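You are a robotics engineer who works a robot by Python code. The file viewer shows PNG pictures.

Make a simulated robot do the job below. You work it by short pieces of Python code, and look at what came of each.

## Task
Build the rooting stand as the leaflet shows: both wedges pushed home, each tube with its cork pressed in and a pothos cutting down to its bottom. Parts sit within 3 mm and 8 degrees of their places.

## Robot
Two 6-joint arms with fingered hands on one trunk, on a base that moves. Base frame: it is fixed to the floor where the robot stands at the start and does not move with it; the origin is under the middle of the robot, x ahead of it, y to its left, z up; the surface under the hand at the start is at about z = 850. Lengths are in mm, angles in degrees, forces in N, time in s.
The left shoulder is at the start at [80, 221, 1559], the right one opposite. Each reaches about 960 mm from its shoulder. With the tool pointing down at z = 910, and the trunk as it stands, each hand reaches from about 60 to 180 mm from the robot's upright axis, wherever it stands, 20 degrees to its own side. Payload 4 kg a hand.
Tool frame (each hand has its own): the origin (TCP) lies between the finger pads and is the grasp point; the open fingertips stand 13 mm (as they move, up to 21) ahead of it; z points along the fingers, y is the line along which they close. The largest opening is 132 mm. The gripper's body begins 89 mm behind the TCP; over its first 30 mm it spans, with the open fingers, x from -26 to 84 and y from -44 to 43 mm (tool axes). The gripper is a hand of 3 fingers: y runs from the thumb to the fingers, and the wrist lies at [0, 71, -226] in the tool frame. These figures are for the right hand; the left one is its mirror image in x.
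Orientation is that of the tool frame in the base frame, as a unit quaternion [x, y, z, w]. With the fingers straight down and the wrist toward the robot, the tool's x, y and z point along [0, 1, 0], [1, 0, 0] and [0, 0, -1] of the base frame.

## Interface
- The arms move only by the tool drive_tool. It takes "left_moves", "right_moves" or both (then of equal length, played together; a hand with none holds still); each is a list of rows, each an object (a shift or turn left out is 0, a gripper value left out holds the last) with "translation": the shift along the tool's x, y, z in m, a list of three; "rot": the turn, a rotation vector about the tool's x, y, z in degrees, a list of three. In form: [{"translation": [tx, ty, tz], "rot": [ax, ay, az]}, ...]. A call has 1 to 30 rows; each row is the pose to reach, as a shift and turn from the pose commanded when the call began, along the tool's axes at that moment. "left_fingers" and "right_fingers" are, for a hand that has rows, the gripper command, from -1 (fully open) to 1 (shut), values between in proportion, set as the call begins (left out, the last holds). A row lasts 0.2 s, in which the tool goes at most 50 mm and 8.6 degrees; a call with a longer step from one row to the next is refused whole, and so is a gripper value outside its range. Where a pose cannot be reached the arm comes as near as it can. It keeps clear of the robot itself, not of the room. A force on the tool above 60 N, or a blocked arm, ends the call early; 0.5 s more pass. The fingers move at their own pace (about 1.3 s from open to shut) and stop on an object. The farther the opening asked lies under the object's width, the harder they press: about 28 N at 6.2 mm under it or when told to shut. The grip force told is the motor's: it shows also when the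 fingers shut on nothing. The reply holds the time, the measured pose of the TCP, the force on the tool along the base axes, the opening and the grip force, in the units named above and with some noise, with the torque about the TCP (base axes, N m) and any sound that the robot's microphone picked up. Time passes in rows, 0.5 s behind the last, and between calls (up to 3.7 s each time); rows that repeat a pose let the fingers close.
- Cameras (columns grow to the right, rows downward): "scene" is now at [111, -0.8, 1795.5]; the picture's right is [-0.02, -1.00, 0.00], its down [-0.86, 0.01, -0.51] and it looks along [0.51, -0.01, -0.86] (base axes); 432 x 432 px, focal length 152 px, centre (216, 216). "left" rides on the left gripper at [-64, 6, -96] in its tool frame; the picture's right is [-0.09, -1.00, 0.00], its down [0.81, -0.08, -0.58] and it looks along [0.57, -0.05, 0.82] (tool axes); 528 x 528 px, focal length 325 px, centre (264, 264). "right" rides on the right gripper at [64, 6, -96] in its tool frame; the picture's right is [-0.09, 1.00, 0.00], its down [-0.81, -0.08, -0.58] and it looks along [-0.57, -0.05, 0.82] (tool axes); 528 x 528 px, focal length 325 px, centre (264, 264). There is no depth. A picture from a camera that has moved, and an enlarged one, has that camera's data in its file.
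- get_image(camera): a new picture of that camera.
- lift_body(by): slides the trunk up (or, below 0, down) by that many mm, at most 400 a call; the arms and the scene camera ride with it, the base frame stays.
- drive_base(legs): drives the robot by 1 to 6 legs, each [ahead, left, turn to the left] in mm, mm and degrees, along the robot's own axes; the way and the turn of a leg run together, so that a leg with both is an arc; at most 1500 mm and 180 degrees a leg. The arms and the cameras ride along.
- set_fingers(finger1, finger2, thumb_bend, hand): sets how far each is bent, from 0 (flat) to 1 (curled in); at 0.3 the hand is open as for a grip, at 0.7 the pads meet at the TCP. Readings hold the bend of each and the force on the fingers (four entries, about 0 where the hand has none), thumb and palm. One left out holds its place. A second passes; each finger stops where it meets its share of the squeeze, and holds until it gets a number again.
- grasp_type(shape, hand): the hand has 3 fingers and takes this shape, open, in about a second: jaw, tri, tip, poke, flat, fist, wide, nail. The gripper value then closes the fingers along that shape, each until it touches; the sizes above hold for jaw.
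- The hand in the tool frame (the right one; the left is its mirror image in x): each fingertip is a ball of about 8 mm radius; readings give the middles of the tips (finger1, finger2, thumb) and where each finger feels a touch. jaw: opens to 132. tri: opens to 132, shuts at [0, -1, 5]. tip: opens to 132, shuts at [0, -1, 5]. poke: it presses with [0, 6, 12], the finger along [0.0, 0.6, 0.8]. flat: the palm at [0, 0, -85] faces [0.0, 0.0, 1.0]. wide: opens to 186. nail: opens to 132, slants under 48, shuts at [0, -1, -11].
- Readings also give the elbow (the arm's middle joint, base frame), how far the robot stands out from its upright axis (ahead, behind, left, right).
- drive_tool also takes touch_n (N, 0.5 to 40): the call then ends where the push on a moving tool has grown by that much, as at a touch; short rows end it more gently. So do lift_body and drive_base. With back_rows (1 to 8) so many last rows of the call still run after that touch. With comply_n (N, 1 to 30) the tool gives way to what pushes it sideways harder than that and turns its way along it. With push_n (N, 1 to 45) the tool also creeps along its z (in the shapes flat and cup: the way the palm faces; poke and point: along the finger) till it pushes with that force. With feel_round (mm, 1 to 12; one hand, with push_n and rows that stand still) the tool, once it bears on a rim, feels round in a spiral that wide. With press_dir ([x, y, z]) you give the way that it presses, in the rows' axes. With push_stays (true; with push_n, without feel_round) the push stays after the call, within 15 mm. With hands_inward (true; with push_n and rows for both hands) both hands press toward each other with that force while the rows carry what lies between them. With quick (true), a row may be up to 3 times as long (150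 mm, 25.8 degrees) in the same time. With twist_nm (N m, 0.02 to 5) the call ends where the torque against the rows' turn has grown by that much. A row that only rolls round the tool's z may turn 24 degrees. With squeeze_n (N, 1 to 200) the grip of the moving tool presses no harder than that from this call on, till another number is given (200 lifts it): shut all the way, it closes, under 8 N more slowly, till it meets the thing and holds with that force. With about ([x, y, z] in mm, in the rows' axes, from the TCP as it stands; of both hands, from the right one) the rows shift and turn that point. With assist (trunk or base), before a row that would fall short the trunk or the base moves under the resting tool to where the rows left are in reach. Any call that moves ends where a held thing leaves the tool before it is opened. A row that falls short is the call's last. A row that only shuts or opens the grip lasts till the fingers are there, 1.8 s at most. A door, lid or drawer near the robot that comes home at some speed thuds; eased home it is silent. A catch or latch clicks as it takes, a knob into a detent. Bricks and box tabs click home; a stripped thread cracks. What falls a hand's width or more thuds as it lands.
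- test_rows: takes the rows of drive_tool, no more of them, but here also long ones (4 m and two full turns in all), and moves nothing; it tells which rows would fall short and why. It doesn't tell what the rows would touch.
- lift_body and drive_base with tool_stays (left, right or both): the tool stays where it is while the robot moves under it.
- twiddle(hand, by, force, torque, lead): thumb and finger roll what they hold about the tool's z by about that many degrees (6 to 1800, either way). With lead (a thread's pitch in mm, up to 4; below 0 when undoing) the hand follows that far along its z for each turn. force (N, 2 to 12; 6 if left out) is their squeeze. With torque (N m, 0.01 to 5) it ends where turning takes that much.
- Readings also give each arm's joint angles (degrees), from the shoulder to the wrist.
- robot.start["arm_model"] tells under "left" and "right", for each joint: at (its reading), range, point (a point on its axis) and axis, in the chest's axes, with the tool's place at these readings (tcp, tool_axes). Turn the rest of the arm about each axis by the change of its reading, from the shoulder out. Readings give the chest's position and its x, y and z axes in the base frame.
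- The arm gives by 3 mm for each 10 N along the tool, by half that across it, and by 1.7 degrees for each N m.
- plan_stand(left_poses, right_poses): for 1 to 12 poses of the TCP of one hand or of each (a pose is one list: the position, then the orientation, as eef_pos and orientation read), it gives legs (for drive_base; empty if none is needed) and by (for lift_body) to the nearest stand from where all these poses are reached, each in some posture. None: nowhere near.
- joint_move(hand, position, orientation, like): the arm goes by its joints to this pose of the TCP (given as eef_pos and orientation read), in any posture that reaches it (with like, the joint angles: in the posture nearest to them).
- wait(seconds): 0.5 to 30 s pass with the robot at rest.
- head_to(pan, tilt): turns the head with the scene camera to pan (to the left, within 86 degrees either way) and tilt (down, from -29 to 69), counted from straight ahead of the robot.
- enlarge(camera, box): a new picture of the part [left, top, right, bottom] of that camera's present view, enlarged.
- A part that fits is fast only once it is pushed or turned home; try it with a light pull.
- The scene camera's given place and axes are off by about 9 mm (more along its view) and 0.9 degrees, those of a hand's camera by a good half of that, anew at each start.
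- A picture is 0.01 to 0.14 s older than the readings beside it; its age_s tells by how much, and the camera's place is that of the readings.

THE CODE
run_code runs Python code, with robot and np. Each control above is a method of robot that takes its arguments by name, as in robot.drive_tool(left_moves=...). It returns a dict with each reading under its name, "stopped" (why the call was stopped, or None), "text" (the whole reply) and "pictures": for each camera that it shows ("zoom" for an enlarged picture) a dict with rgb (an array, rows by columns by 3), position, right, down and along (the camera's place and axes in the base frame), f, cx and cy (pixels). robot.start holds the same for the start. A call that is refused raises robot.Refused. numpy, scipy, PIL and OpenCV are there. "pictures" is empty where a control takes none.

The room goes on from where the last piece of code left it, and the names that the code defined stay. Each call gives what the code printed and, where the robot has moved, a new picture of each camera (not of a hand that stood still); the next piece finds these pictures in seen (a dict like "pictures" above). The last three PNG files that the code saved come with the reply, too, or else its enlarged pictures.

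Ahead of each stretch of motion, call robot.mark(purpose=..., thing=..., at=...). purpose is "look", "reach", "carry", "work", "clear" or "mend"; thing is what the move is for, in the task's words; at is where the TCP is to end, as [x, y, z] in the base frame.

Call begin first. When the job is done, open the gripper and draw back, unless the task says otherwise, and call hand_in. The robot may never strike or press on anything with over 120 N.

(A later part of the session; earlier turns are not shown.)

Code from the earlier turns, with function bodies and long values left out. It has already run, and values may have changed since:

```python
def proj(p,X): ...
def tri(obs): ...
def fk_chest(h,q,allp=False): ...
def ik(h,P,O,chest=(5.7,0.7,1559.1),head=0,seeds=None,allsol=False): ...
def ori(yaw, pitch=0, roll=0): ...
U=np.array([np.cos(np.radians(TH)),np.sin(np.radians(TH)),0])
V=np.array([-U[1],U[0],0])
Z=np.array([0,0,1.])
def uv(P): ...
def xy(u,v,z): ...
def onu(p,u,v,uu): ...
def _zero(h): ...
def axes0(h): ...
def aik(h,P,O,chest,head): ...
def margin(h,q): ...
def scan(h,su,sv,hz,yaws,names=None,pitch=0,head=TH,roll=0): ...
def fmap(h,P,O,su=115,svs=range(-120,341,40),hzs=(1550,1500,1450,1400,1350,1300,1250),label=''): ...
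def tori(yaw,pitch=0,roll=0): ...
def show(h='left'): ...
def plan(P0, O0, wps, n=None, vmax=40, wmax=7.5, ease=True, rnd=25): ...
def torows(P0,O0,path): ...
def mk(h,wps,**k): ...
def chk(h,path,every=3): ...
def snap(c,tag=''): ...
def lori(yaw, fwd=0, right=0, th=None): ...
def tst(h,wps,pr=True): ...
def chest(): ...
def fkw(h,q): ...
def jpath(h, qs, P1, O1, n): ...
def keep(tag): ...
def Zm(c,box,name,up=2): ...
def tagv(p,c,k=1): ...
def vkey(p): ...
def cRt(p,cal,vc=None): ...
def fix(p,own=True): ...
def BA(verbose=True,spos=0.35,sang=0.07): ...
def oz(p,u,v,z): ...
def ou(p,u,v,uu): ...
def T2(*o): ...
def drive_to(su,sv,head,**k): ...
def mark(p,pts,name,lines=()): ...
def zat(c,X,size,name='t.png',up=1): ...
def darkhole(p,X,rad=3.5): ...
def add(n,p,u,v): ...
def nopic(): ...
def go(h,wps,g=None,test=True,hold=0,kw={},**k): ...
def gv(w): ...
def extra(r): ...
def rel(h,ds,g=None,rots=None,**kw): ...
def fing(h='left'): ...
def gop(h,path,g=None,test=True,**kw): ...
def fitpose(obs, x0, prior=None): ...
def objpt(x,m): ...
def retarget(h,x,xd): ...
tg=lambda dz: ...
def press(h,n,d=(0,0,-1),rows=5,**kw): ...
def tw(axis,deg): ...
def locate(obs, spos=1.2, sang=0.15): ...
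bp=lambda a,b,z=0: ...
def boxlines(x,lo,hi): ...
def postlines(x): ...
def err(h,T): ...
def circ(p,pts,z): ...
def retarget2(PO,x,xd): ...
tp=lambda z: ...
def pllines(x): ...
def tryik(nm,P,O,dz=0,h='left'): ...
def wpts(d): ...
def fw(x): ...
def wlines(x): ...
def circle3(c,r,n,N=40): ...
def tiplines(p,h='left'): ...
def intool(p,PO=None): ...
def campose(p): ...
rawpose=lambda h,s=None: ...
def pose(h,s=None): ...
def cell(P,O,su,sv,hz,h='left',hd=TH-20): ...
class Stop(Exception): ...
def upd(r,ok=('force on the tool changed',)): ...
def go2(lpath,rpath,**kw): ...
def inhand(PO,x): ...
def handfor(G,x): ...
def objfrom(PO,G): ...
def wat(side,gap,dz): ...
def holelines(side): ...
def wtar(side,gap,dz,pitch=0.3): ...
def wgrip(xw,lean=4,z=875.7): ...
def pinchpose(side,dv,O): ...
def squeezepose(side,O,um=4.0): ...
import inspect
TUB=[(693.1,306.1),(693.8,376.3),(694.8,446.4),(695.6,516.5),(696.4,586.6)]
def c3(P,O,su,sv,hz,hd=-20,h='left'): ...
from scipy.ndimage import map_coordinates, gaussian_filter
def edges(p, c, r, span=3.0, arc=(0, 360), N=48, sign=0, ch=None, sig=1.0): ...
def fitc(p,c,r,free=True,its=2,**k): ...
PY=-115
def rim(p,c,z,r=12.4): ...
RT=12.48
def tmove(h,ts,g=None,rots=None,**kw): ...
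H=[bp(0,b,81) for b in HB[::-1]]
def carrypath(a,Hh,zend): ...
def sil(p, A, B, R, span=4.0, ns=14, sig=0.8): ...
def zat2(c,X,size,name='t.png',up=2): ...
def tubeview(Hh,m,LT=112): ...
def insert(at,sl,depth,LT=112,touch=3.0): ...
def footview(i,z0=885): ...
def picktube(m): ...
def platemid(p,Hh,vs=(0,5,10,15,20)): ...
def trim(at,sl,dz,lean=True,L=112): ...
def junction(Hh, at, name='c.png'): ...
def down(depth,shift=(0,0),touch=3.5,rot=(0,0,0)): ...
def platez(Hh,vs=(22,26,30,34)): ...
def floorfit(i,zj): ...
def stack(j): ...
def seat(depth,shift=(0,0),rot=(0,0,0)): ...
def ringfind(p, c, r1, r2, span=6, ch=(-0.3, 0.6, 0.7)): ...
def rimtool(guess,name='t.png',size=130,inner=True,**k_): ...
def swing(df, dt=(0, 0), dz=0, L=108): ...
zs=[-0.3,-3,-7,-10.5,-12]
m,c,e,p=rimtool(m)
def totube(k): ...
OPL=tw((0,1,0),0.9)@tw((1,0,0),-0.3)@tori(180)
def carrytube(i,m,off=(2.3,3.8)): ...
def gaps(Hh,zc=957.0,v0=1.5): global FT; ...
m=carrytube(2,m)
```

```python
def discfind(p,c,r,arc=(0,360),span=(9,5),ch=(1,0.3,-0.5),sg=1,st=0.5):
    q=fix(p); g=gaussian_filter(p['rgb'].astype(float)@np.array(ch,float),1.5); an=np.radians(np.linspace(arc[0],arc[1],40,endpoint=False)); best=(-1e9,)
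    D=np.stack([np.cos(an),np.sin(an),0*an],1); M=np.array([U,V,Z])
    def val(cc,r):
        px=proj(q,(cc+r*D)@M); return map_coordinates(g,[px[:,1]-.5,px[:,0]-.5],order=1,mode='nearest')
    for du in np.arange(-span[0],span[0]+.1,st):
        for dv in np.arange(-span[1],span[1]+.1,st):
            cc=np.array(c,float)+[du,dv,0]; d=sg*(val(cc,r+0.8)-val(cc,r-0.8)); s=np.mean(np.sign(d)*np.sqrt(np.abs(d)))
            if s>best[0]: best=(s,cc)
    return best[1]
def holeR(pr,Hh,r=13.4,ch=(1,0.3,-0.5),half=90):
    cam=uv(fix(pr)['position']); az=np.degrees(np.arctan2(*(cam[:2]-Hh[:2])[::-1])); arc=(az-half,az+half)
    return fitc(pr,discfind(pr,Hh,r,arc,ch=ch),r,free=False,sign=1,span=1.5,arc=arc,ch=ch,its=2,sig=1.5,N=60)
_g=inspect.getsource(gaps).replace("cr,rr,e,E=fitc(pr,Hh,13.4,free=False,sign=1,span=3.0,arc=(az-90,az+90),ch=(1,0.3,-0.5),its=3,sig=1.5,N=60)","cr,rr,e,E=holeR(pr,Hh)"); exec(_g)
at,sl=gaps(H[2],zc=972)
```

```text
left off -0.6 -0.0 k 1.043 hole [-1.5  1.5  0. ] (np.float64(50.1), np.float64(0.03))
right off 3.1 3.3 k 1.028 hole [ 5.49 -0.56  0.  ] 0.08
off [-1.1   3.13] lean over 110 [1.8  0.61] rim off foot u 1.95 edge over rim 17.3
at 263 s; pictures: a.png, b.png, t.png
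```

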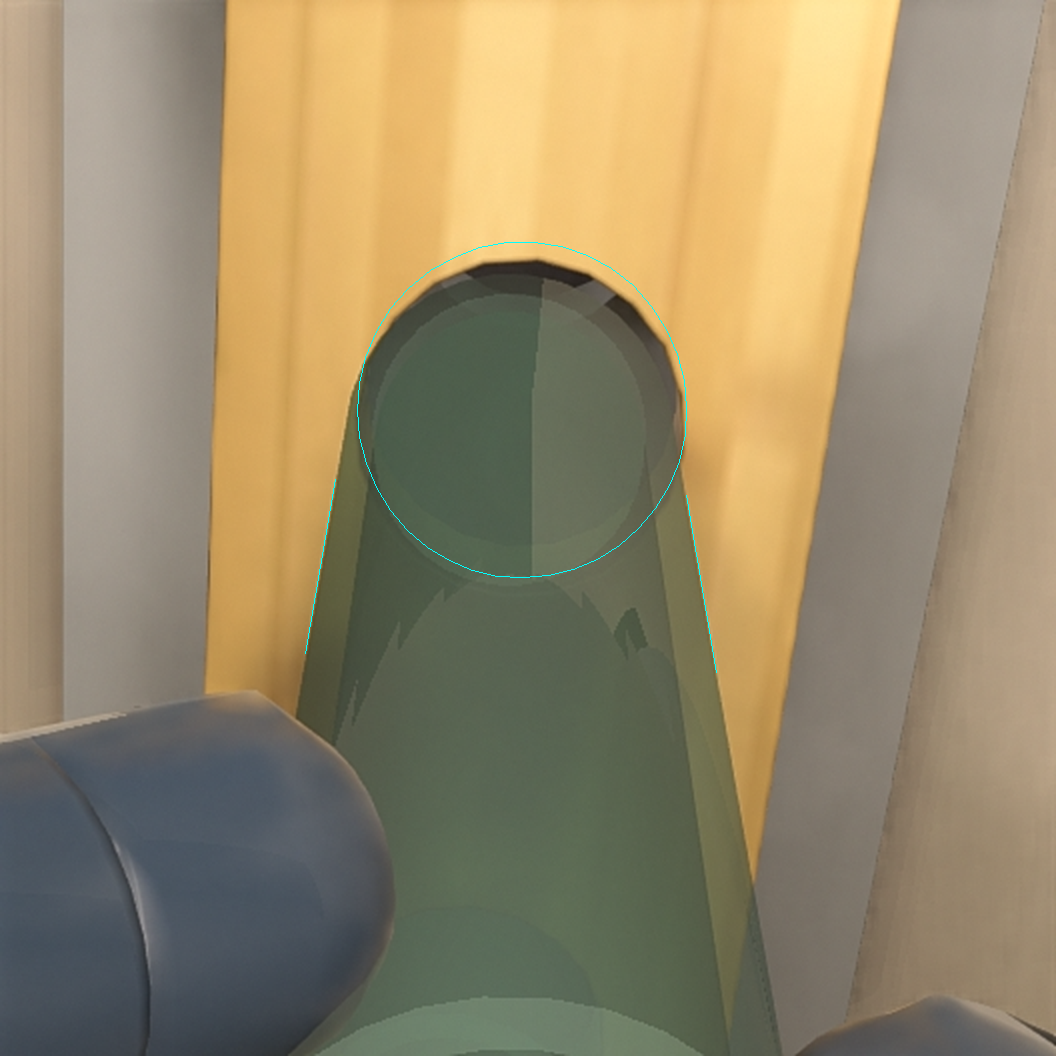

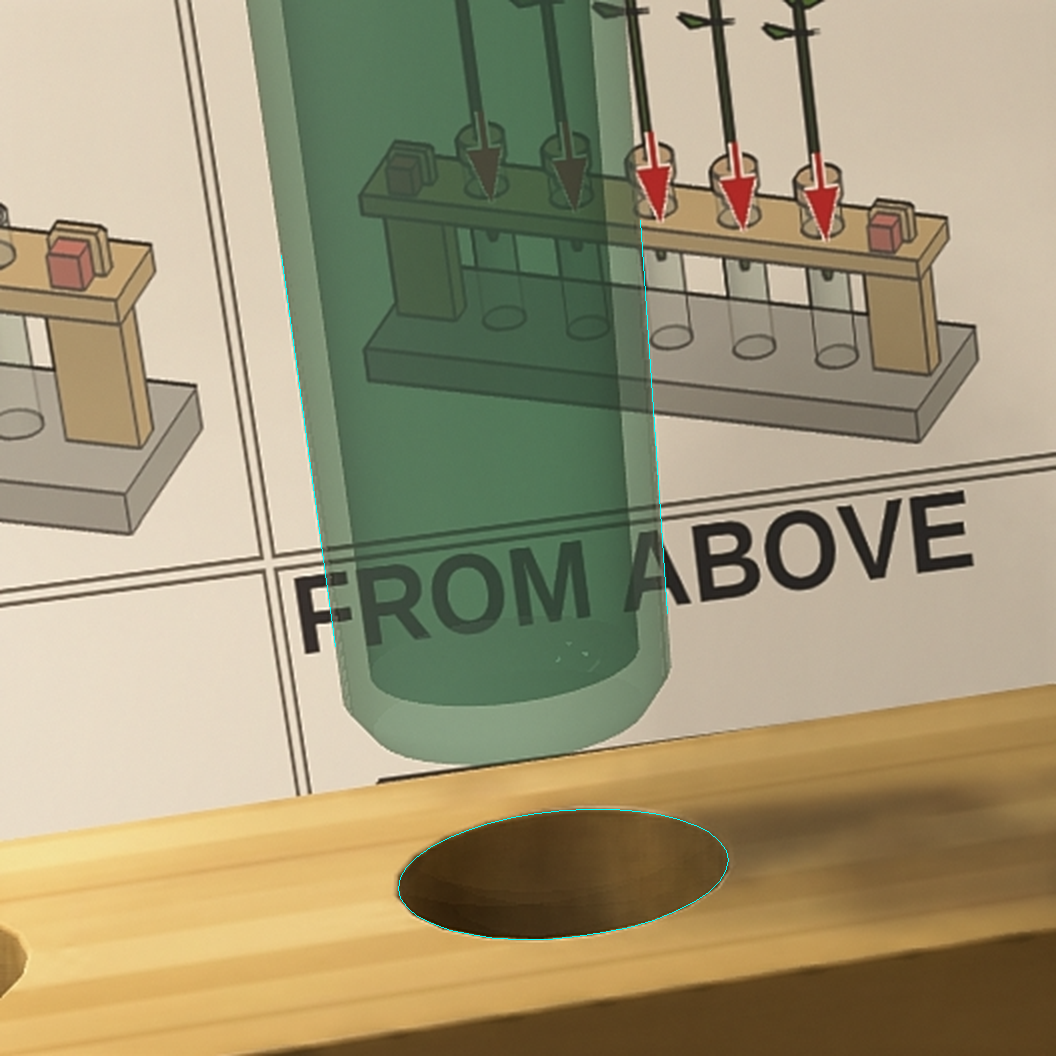

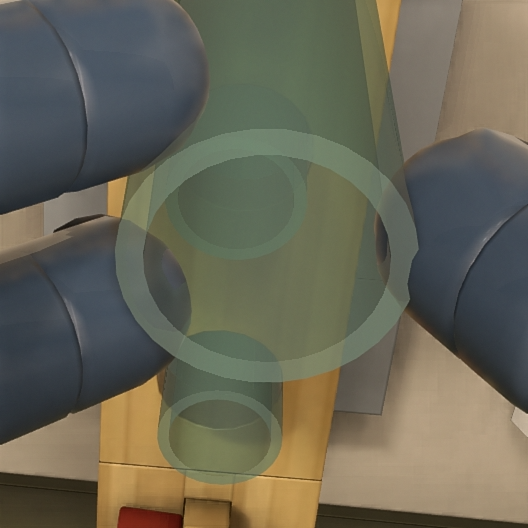

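```python
LEAN=np.array([0.0,0.4])/110
def trim(at,sl,dz,lean=True,L=112):
    ds=(sl-LEAN) if lean else np.zeros(2)
    d=np.r_[-at-ds*L,0]; rot=np.degrees([ds[1],-ds[0],0])
    ks=[(0.7,0.45),(1,1)] if dz<-6 else [(1,1)]
    return rel('left',[d*k+[0,0,dz*z] for k,z in ks],rots=[rot*k for k,z in ks])
trim(at,sl,-12.3,L=127)
at,sl=gaps(H[2],zc=960,v0=0.7)
```

```text
t=263.6 stop=None left uvz=[ 572.08 -201.56 1066.39] F=[ 0.87  0.32 -0.9 ] M=[-0.06  0.    0.02] gap=19.7 grip=14.5 q=[-39.3, 27.1, 0.0, 96.6, -33.8, -98.5, -133.4] z=[-0. -0. -1.] y=[-1.  0.  0.]
left off -0.5 -0.5 k 1.004 hole [0.32 0.7  0.  ] (np.float64(50.2), np.float64(0.03))
right off 0.8 0.8 k 1.02 hole [ 5.5  -0.52  0.  ] 0.06
off [-0.61  0.89] lean over 110 [0. 0.] rim off foot u 0.03 edge over rim 4.8
at 264 s; pictures: scene, left, a.png, b.png, t.png
```

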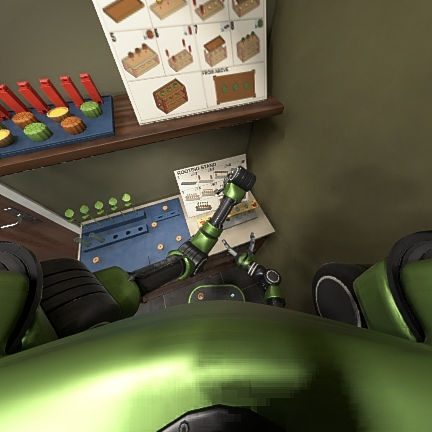

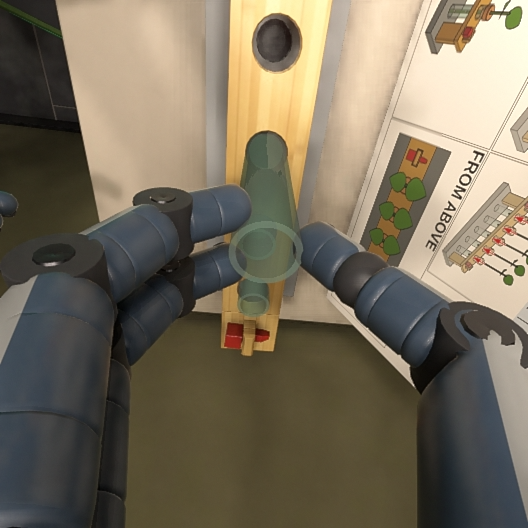

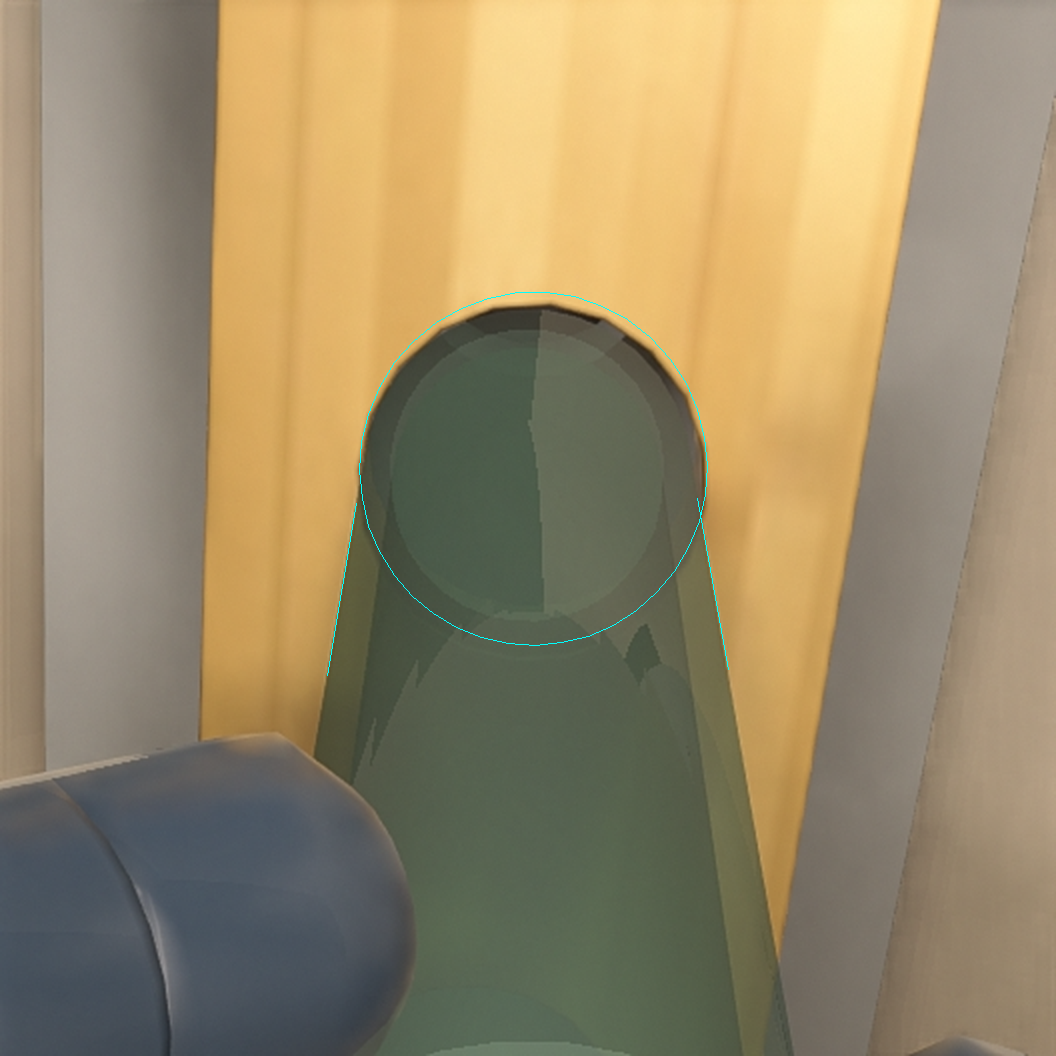

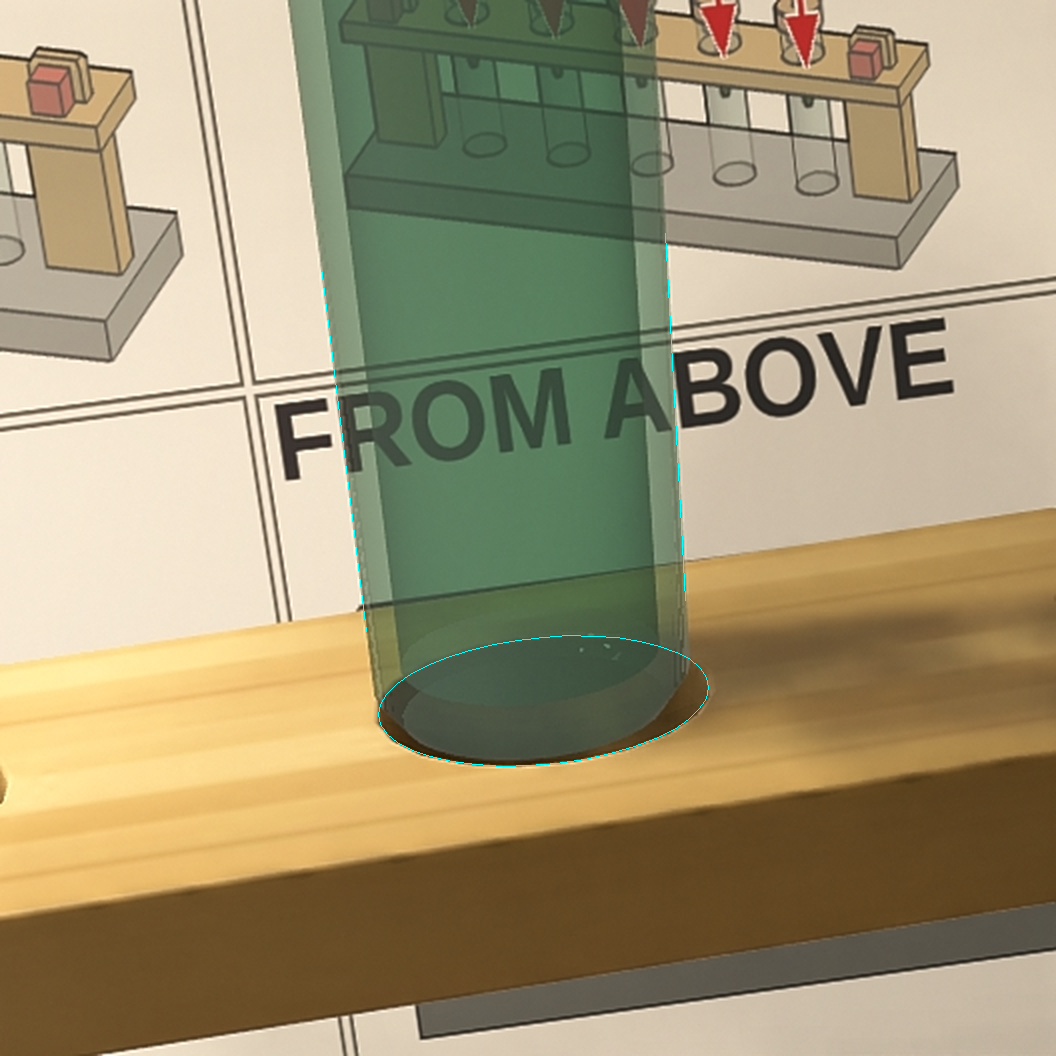

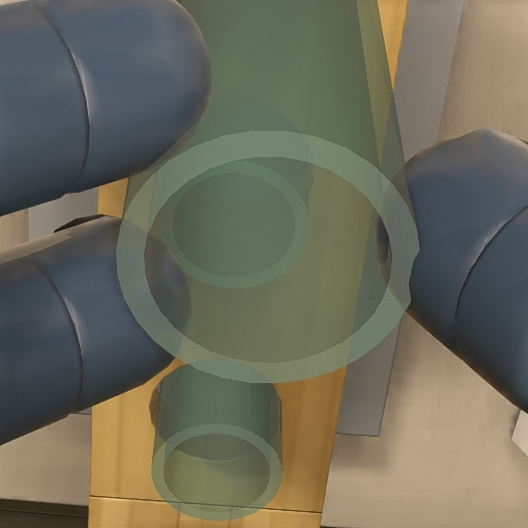

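```python
def basemid(Hh):
    p=zat2('left',xy(Hh[0],Hh[1]+25,872.45),210,'a.png',2); q=fix(p); g=p['rgb'].astype(float); g=gaussian_filter(g[...,0]-g[...,2]+0.4*g[...,1],1.2); out=[]; Ls=[]
    for dv in (10,20,30,40,50):
        e=[]
        for sg in(-1,1):
            s=Hh[0]+sg*np.linspace(BW-5,BW+5,121); px=proj(q,np.array([xy(x,Hh[1]+dv,872.45) for x in s]))
            pr=map_coordinates(g,[px[:,1]-.5,px[:,0]-.5],order=1,mode='nearest'); d=np.gradient(pr); i=d.argmax(); w=np.maximum(d-0.6*d[i],0)*(np.abs(np.arange(121)-i)<8); e.append(w@s/w.sum())
        out.append((np.mean(e)+dv*np.sin(np.radians(0.3)),e[1]-e[0])); Ls+=[xy(x,Hh[1]+dv,872.45) for x in e]
    mark(p,Ls,'a.png'); out=np.array(out); print('base mid',(out[:,0]-Hh[0]).round(2),out[:,1].round(1)); return np.median(out[:,0])
p=zat2('left',xy(H[2][0],H[2][1],872.45),200,'t.png',1); u_,v_=proj(fix(p),xy(*H[2][:2],872.45))
q=fix(p); g=gaussian_filter(p['rgb'].astype(float).mean(2),1); s=np.linspace(30,60,301)
for sg in(-1,1):
    px=proj(q,np.array([xy(H[2][0]+sg*x,H[2][1]+20,872.45) for x in s])); pr_=map_coordinates(g,[px[:,1]-.5,px[:,0]-.5],order=1); d=np.abs(np.gradient(pr_)); d[s<38]=0; print(sg,s[d.argmax()])
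trim(at*0.85,sl,-2.0,lean=False)
at,sl=gaps(H[2],zc=958,v0=0.3)
```

```text
-1 49.6
1 38.0
t=264.2 stop=None left uvz=[ 571.99 -201.15 1065.24] F=[ 0.69  0.09 -0.1 ] M=[-0.02 -0.01 -0.01] gap=19.7 grip=13.7 q=[-39.2, 27.0, 0.0, 96.3, -33.7, -98.3, -133.3] z=[-0. -0. -1.] y=[-1.  0.  0.]
left off -0.0 -0.0 k 1.02 hole [-0.22  0.3   0.  ] (np.float64(50.4), np.float64(0.02))
right off 0.3 0.3 k 1.02 hole [ 5.46 -0.59  0.  ] 0.06
off [-0.03  0.31] lean over 110 [0. 0.] rim off foot u -0.1 edge over rim 3.6
at 264 s; pictures: scene, a.png, b.png, t.png
```

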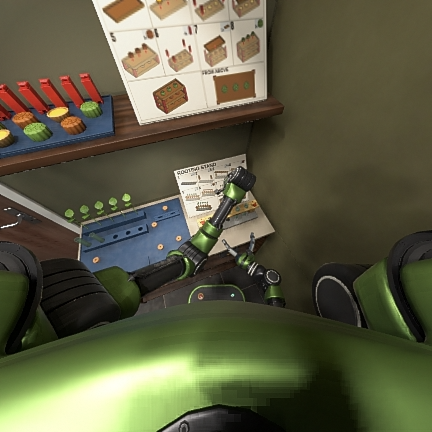

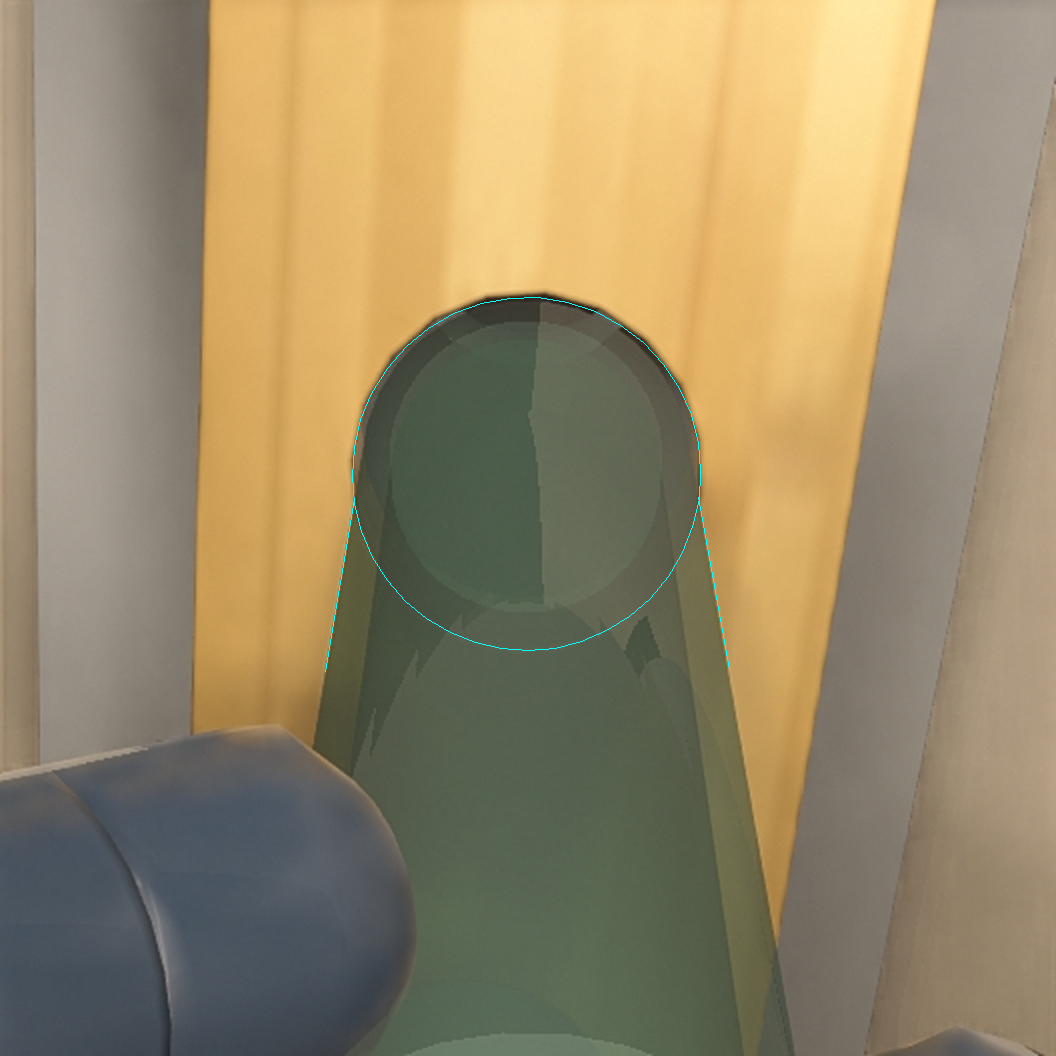

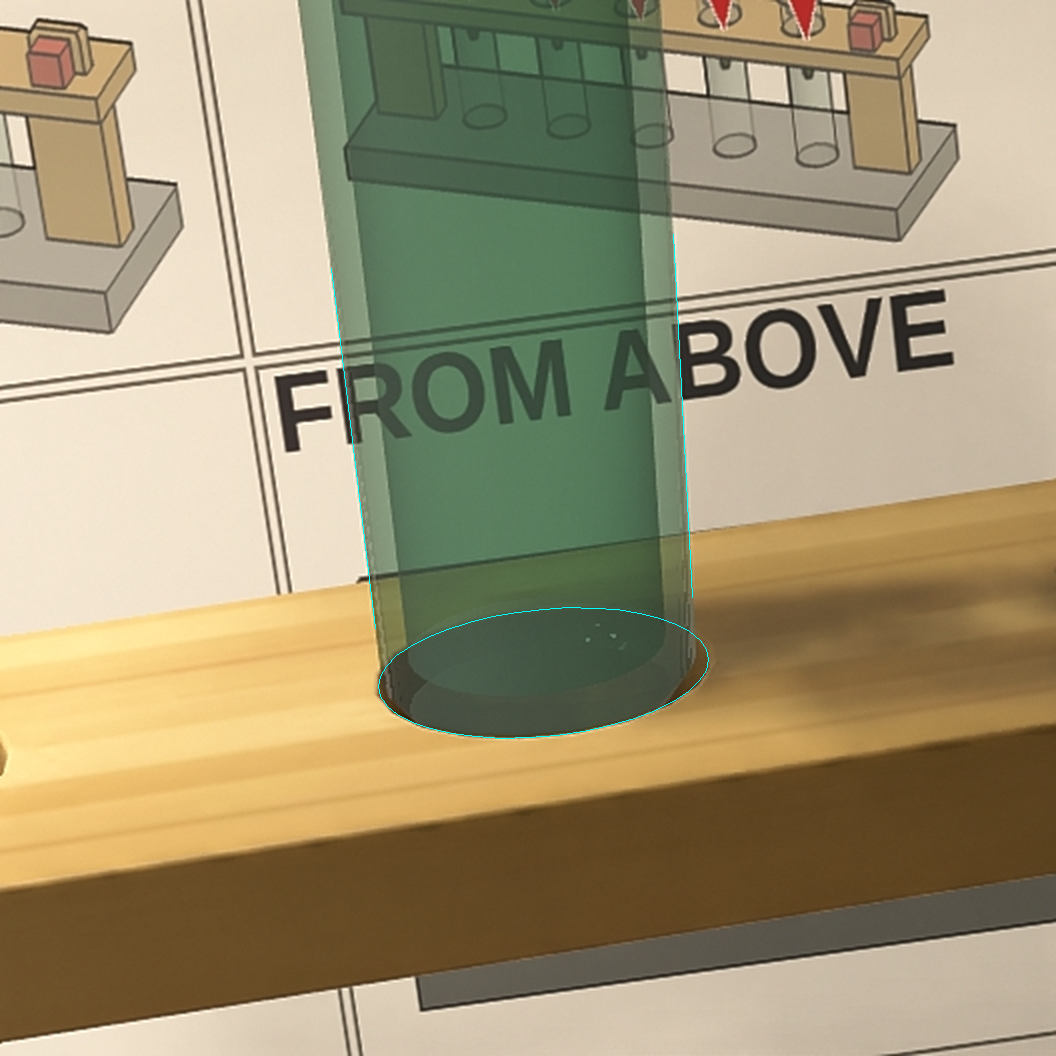

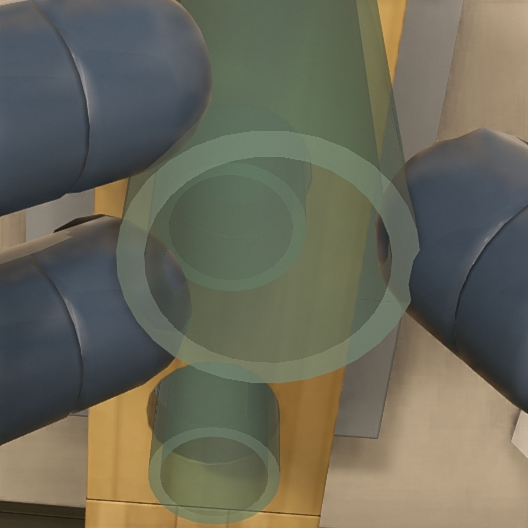

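```python
BW=50
def down(depth,shift=(0,0),end=(0.4,0),touch=3.5):
    zs=list(np.arange(-3,-depth+1,-5.0))+[-depth]
    return rel('left',[(shift[0]+end[0]*-z/depth,shift[1]+end[1]*-z/depth,z) for z in zs],touch_n=touch)
def footnow(i):
    Hh=H[i]; Hb=np.r_[Hh[:2],872.45]; P0,O0=pose('left')
    mm,top,_,_=rimtool(m); F=uv(P0+O0@(FT[0]+mm-FT[1])); ub=basemid(Hh)
    p=zat2('right',xy(Hh[0],Hh[1],893),90,'b.png',2)
    c,rr,e,E=holeR(p,Hb,13.3,ch=(.33,.33,.33),half=80)
    z0=884; A=np.r_[c[:2],z0]; B=np.r_[c[:2],920]
    n,o0,o1,k,L=sil(p,A,B,RT,span=4,sig=1.2,ns=20); s=(o1-o0)/(B[2]-A[2]); mark(p,[],'b.png',L+[circle3(xy(*c),rr,Z)])
    du=F[0]-ub; lat=o0-s*(z0-876); dv=(lat-n[0]*du)/n[1]
    print('foot off',round(du,2),round(dv,2),'edge over rim',round(top[2]-953.45-30.5,1),'lat at plate',round(o0+s*(953-z0),2),'rim u off base',round(top[0]-ub,2),'held',mm,'fit',round(e,2))
    return np.array([du,dv])
down(78,(0,-0.15)); fing()
ft=footnow(2)
```

```text
t=267.9 stop=None left uvz=[ 571.87 -202.42  985.88] F=[ 0.03  0.51 -1.2 ] M=[ 0.01  0.02 -0.02] gap=19.7 grip=13.4 q=[-39.2, 22.7, 0.0, 89.4, -33.3, -88.9, -127.1] z=[-0. -0. -1.] y=[-1.  0.  0.]
[[-11.8, 14.8, 3.4], [12.0, 15.5, 4.2], [0.5, -17.2, 3.5]] [5.9, 6.8, 0.1, 0.0, 10.7, 0.0] {'left_touch': [[-8.0, 11.0, 3.3], [7.8, 10.0, 3.6], [1.5, -10.3, 2.7]]}
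base mid [-0.58 -0.6  -0.51 -0.62 -0.49] [ 99.7  99.6  99.8 100.   99.9]
foot off -0.02 -0.67 edge over rim 5.4 lat at plate -0.02 rim u off base 0.06 held [ 0.3   1.64 -3.49] fit 0.05
at 268 s; pictures: scene, left, t.png, a.png, b.png
```

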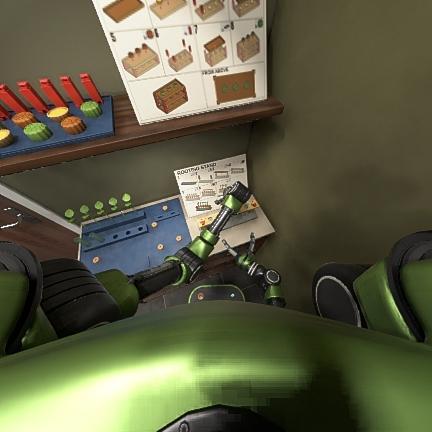

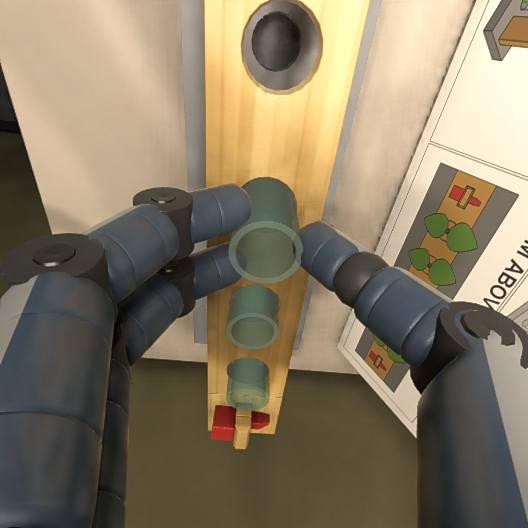

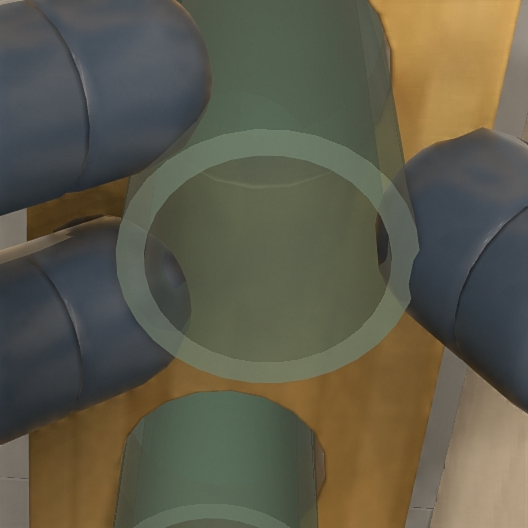

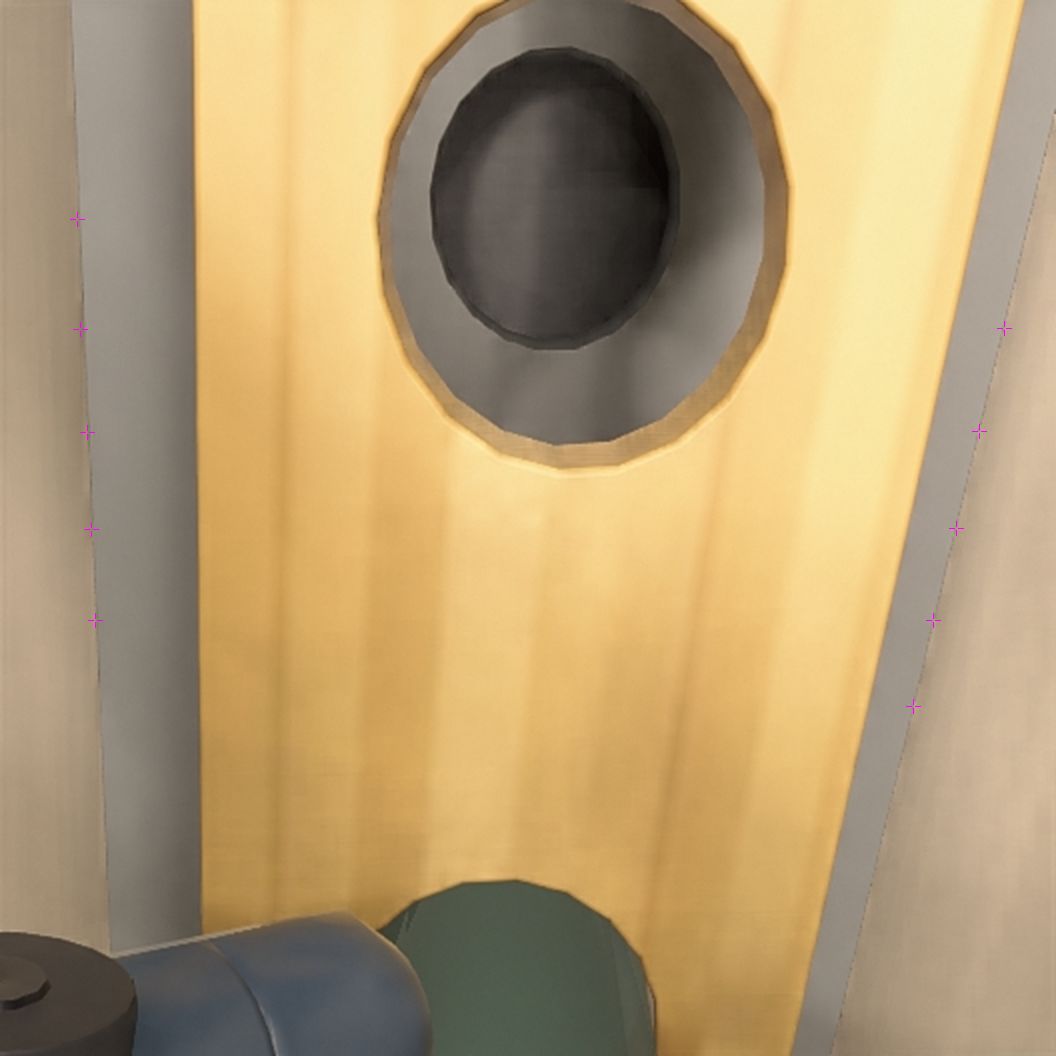

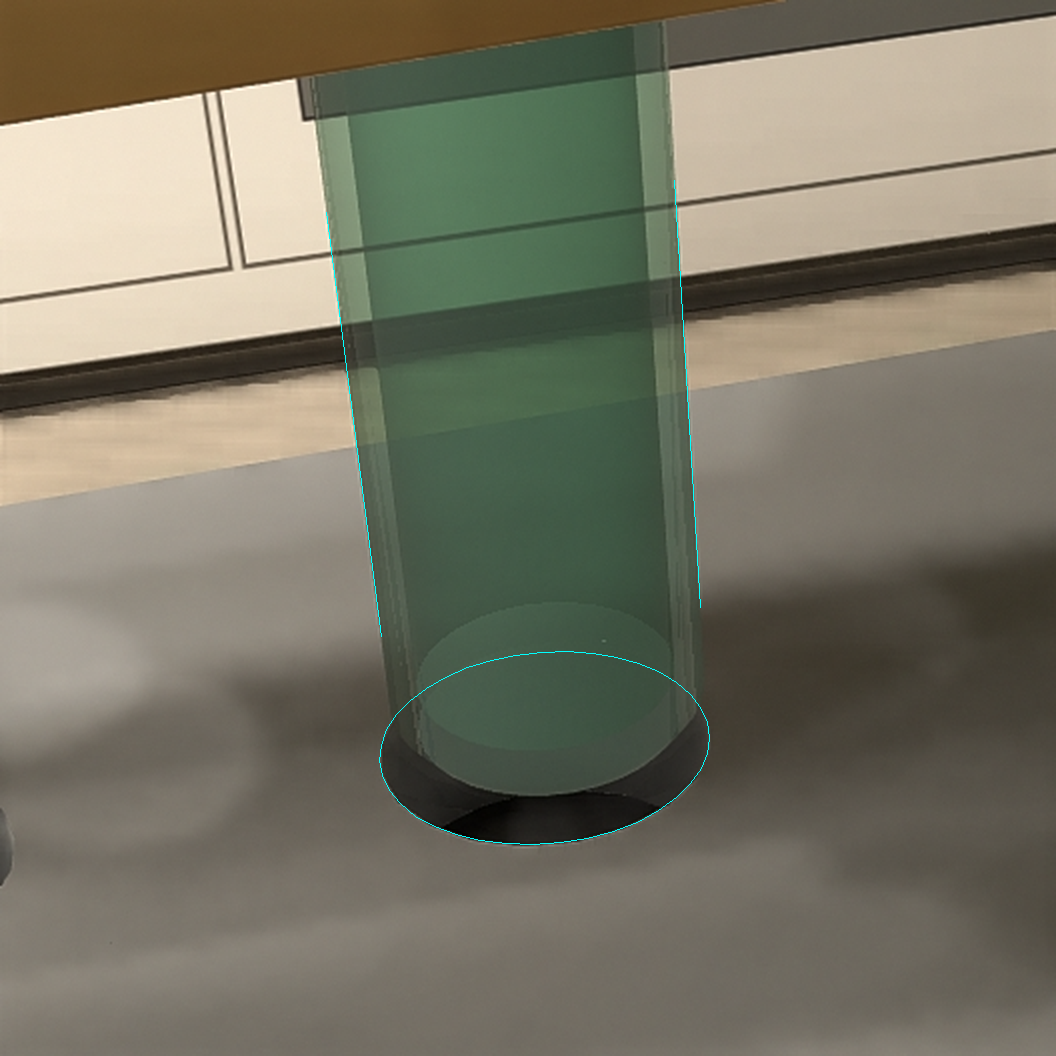

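```python
swing((-0.1,0.65),(0,0.5),-4.0)
ft=footnow(2)
if np.hypot(*ft)<0.5:
    seat(13.5,-ft*0.5); m,c,e,p=rimtool(m); print('held',m,c,e)
pr=zat2('right',xy(H[2][0],H[2][1],874),50,'c.png',2)
```

```text
t=268.4 stop=None left uvz=[ 570.07 -201.88  982.82] F=[-0.93  0.18 -0.3 ] M=[-0.02  0.01  0.03] gap=19.7 grip=13.3 q=[-39.2, 22.4, 0.0, 89.0, -33.3, -88.3, -126.7] z=[ 0. -0. -1.] y=[-1.  0. -0.]
base mid [-1.33 -1.23 -1.24 -1.2  -1.23] [100.8 100.6 100.7 100.7 100.7]
foot off -0.87 0.3 edge over rim 2.3 lat at plate 0.39 rim u off base -1.09 held [ 0.33  1.64 -3.46] fit 0.06
at 268 s; pictures: scene, left, a.png, b.png, c.png
```

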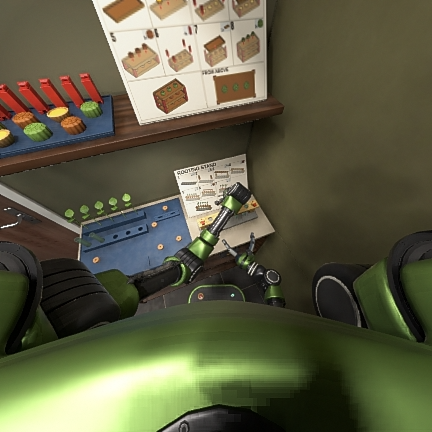

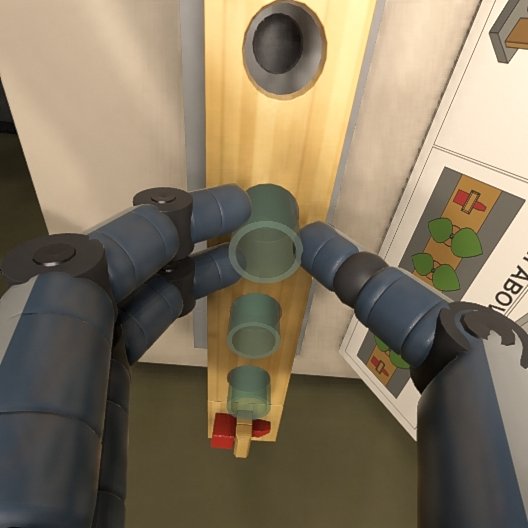

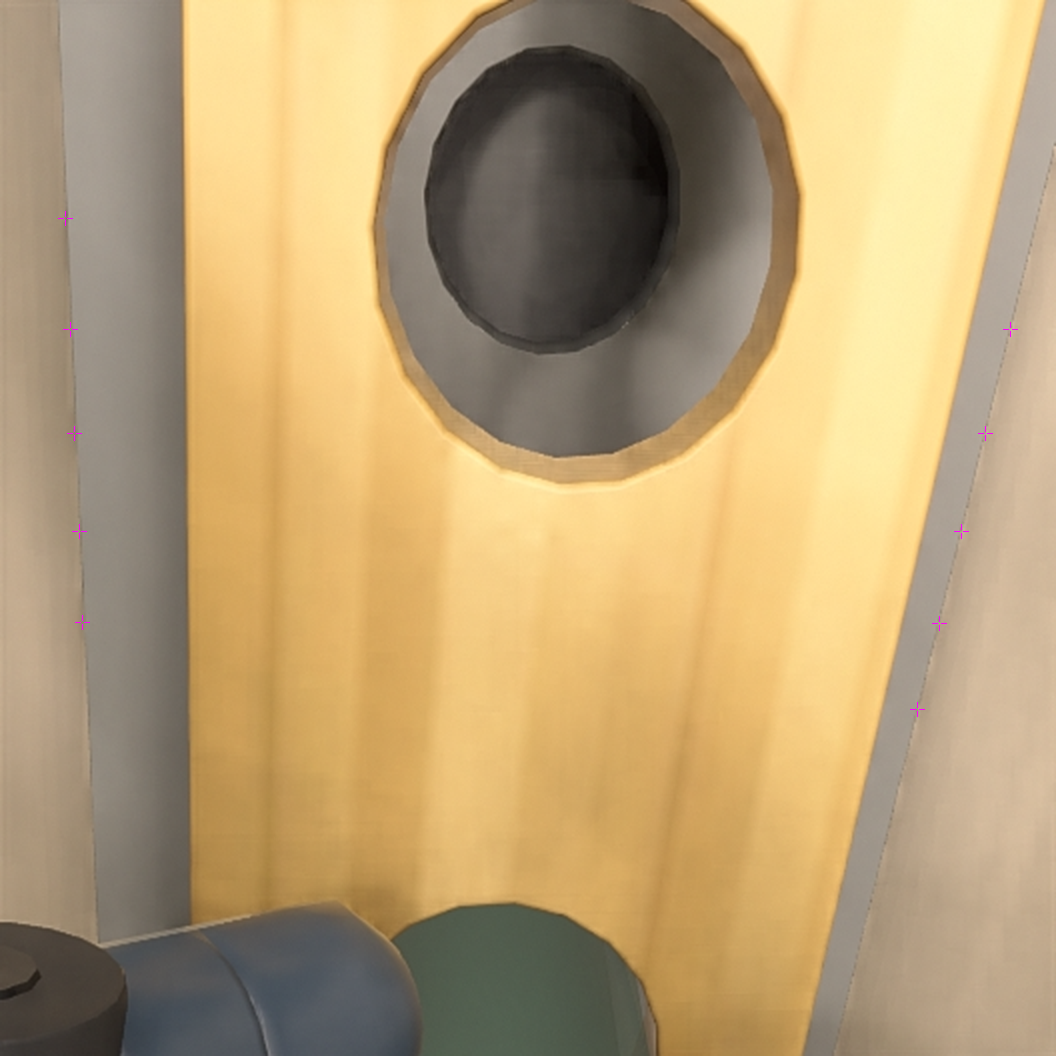

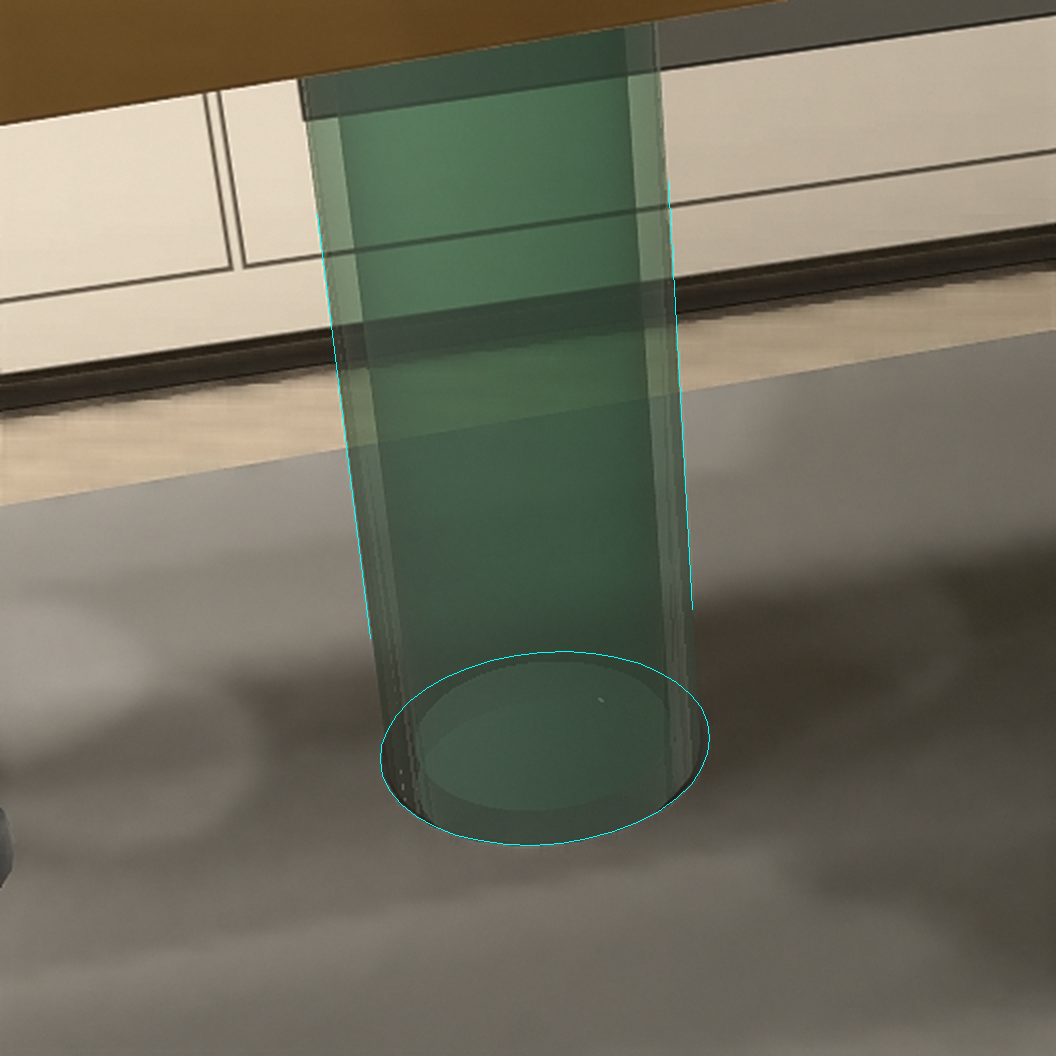

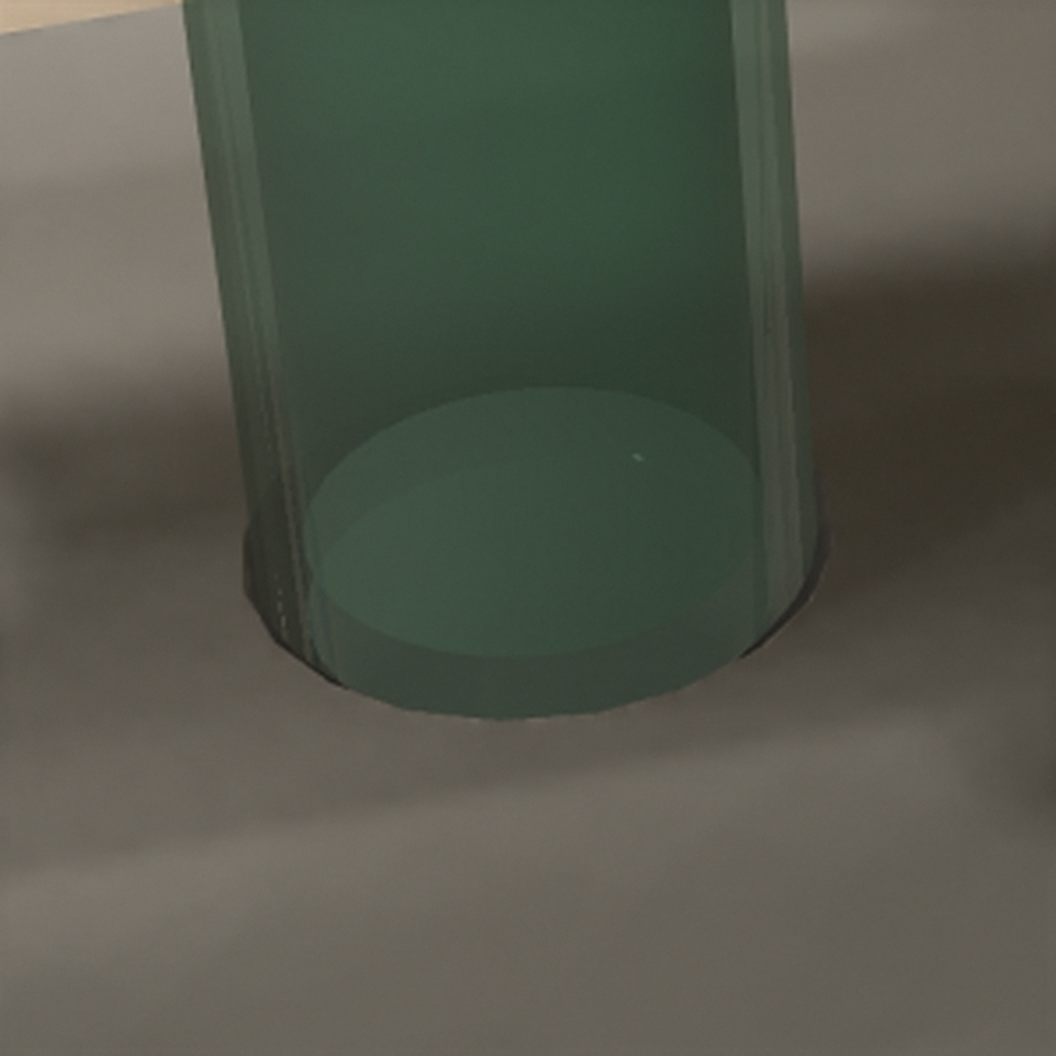

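```python
du=stack(3)
seat(13,(0.45,-0.15)); m,c,e,p=rimtool(m); print('held',m,c,e)
pr=zat2('right',xy(H[2][0],H[2][1],874),50,'c.png',2)
```

```text
plate mid 0.27 base hole [-1.19 -0.07] 13.24 0.05
t=269.5 stop=None left uvz=[ 570.86 -202.29  971.07] F=[-0.46  0.44  0.1 ] M=[ 0.    0.   -0.03] gap=19.7 grip=13.3 q=[-39.2, 22.1, 0.0, 87.6, -33.4, -86.8, -125.6] z=[-0.   -0.01 -1.  ] y=[-1.  0.  0.]
[[-11.8, 14.8, 3.4], [12.0, 15.5, 4.2], [0.5, -17.2, 3.5]] [6.1, 6.9, 0.1, 0.0, 10.7, 0.1] {'left_touch': [[-8.3, 10.7, 3.4], [8.1, 10.2, 4.5], [0.9, -10.6, 2.8]]}
held [ 0.32  1.63 -3.6 ] [ 569.23 -202.59  974.67] 0.02
at 269 s; pictures: scene, left, t.png, c.png
```

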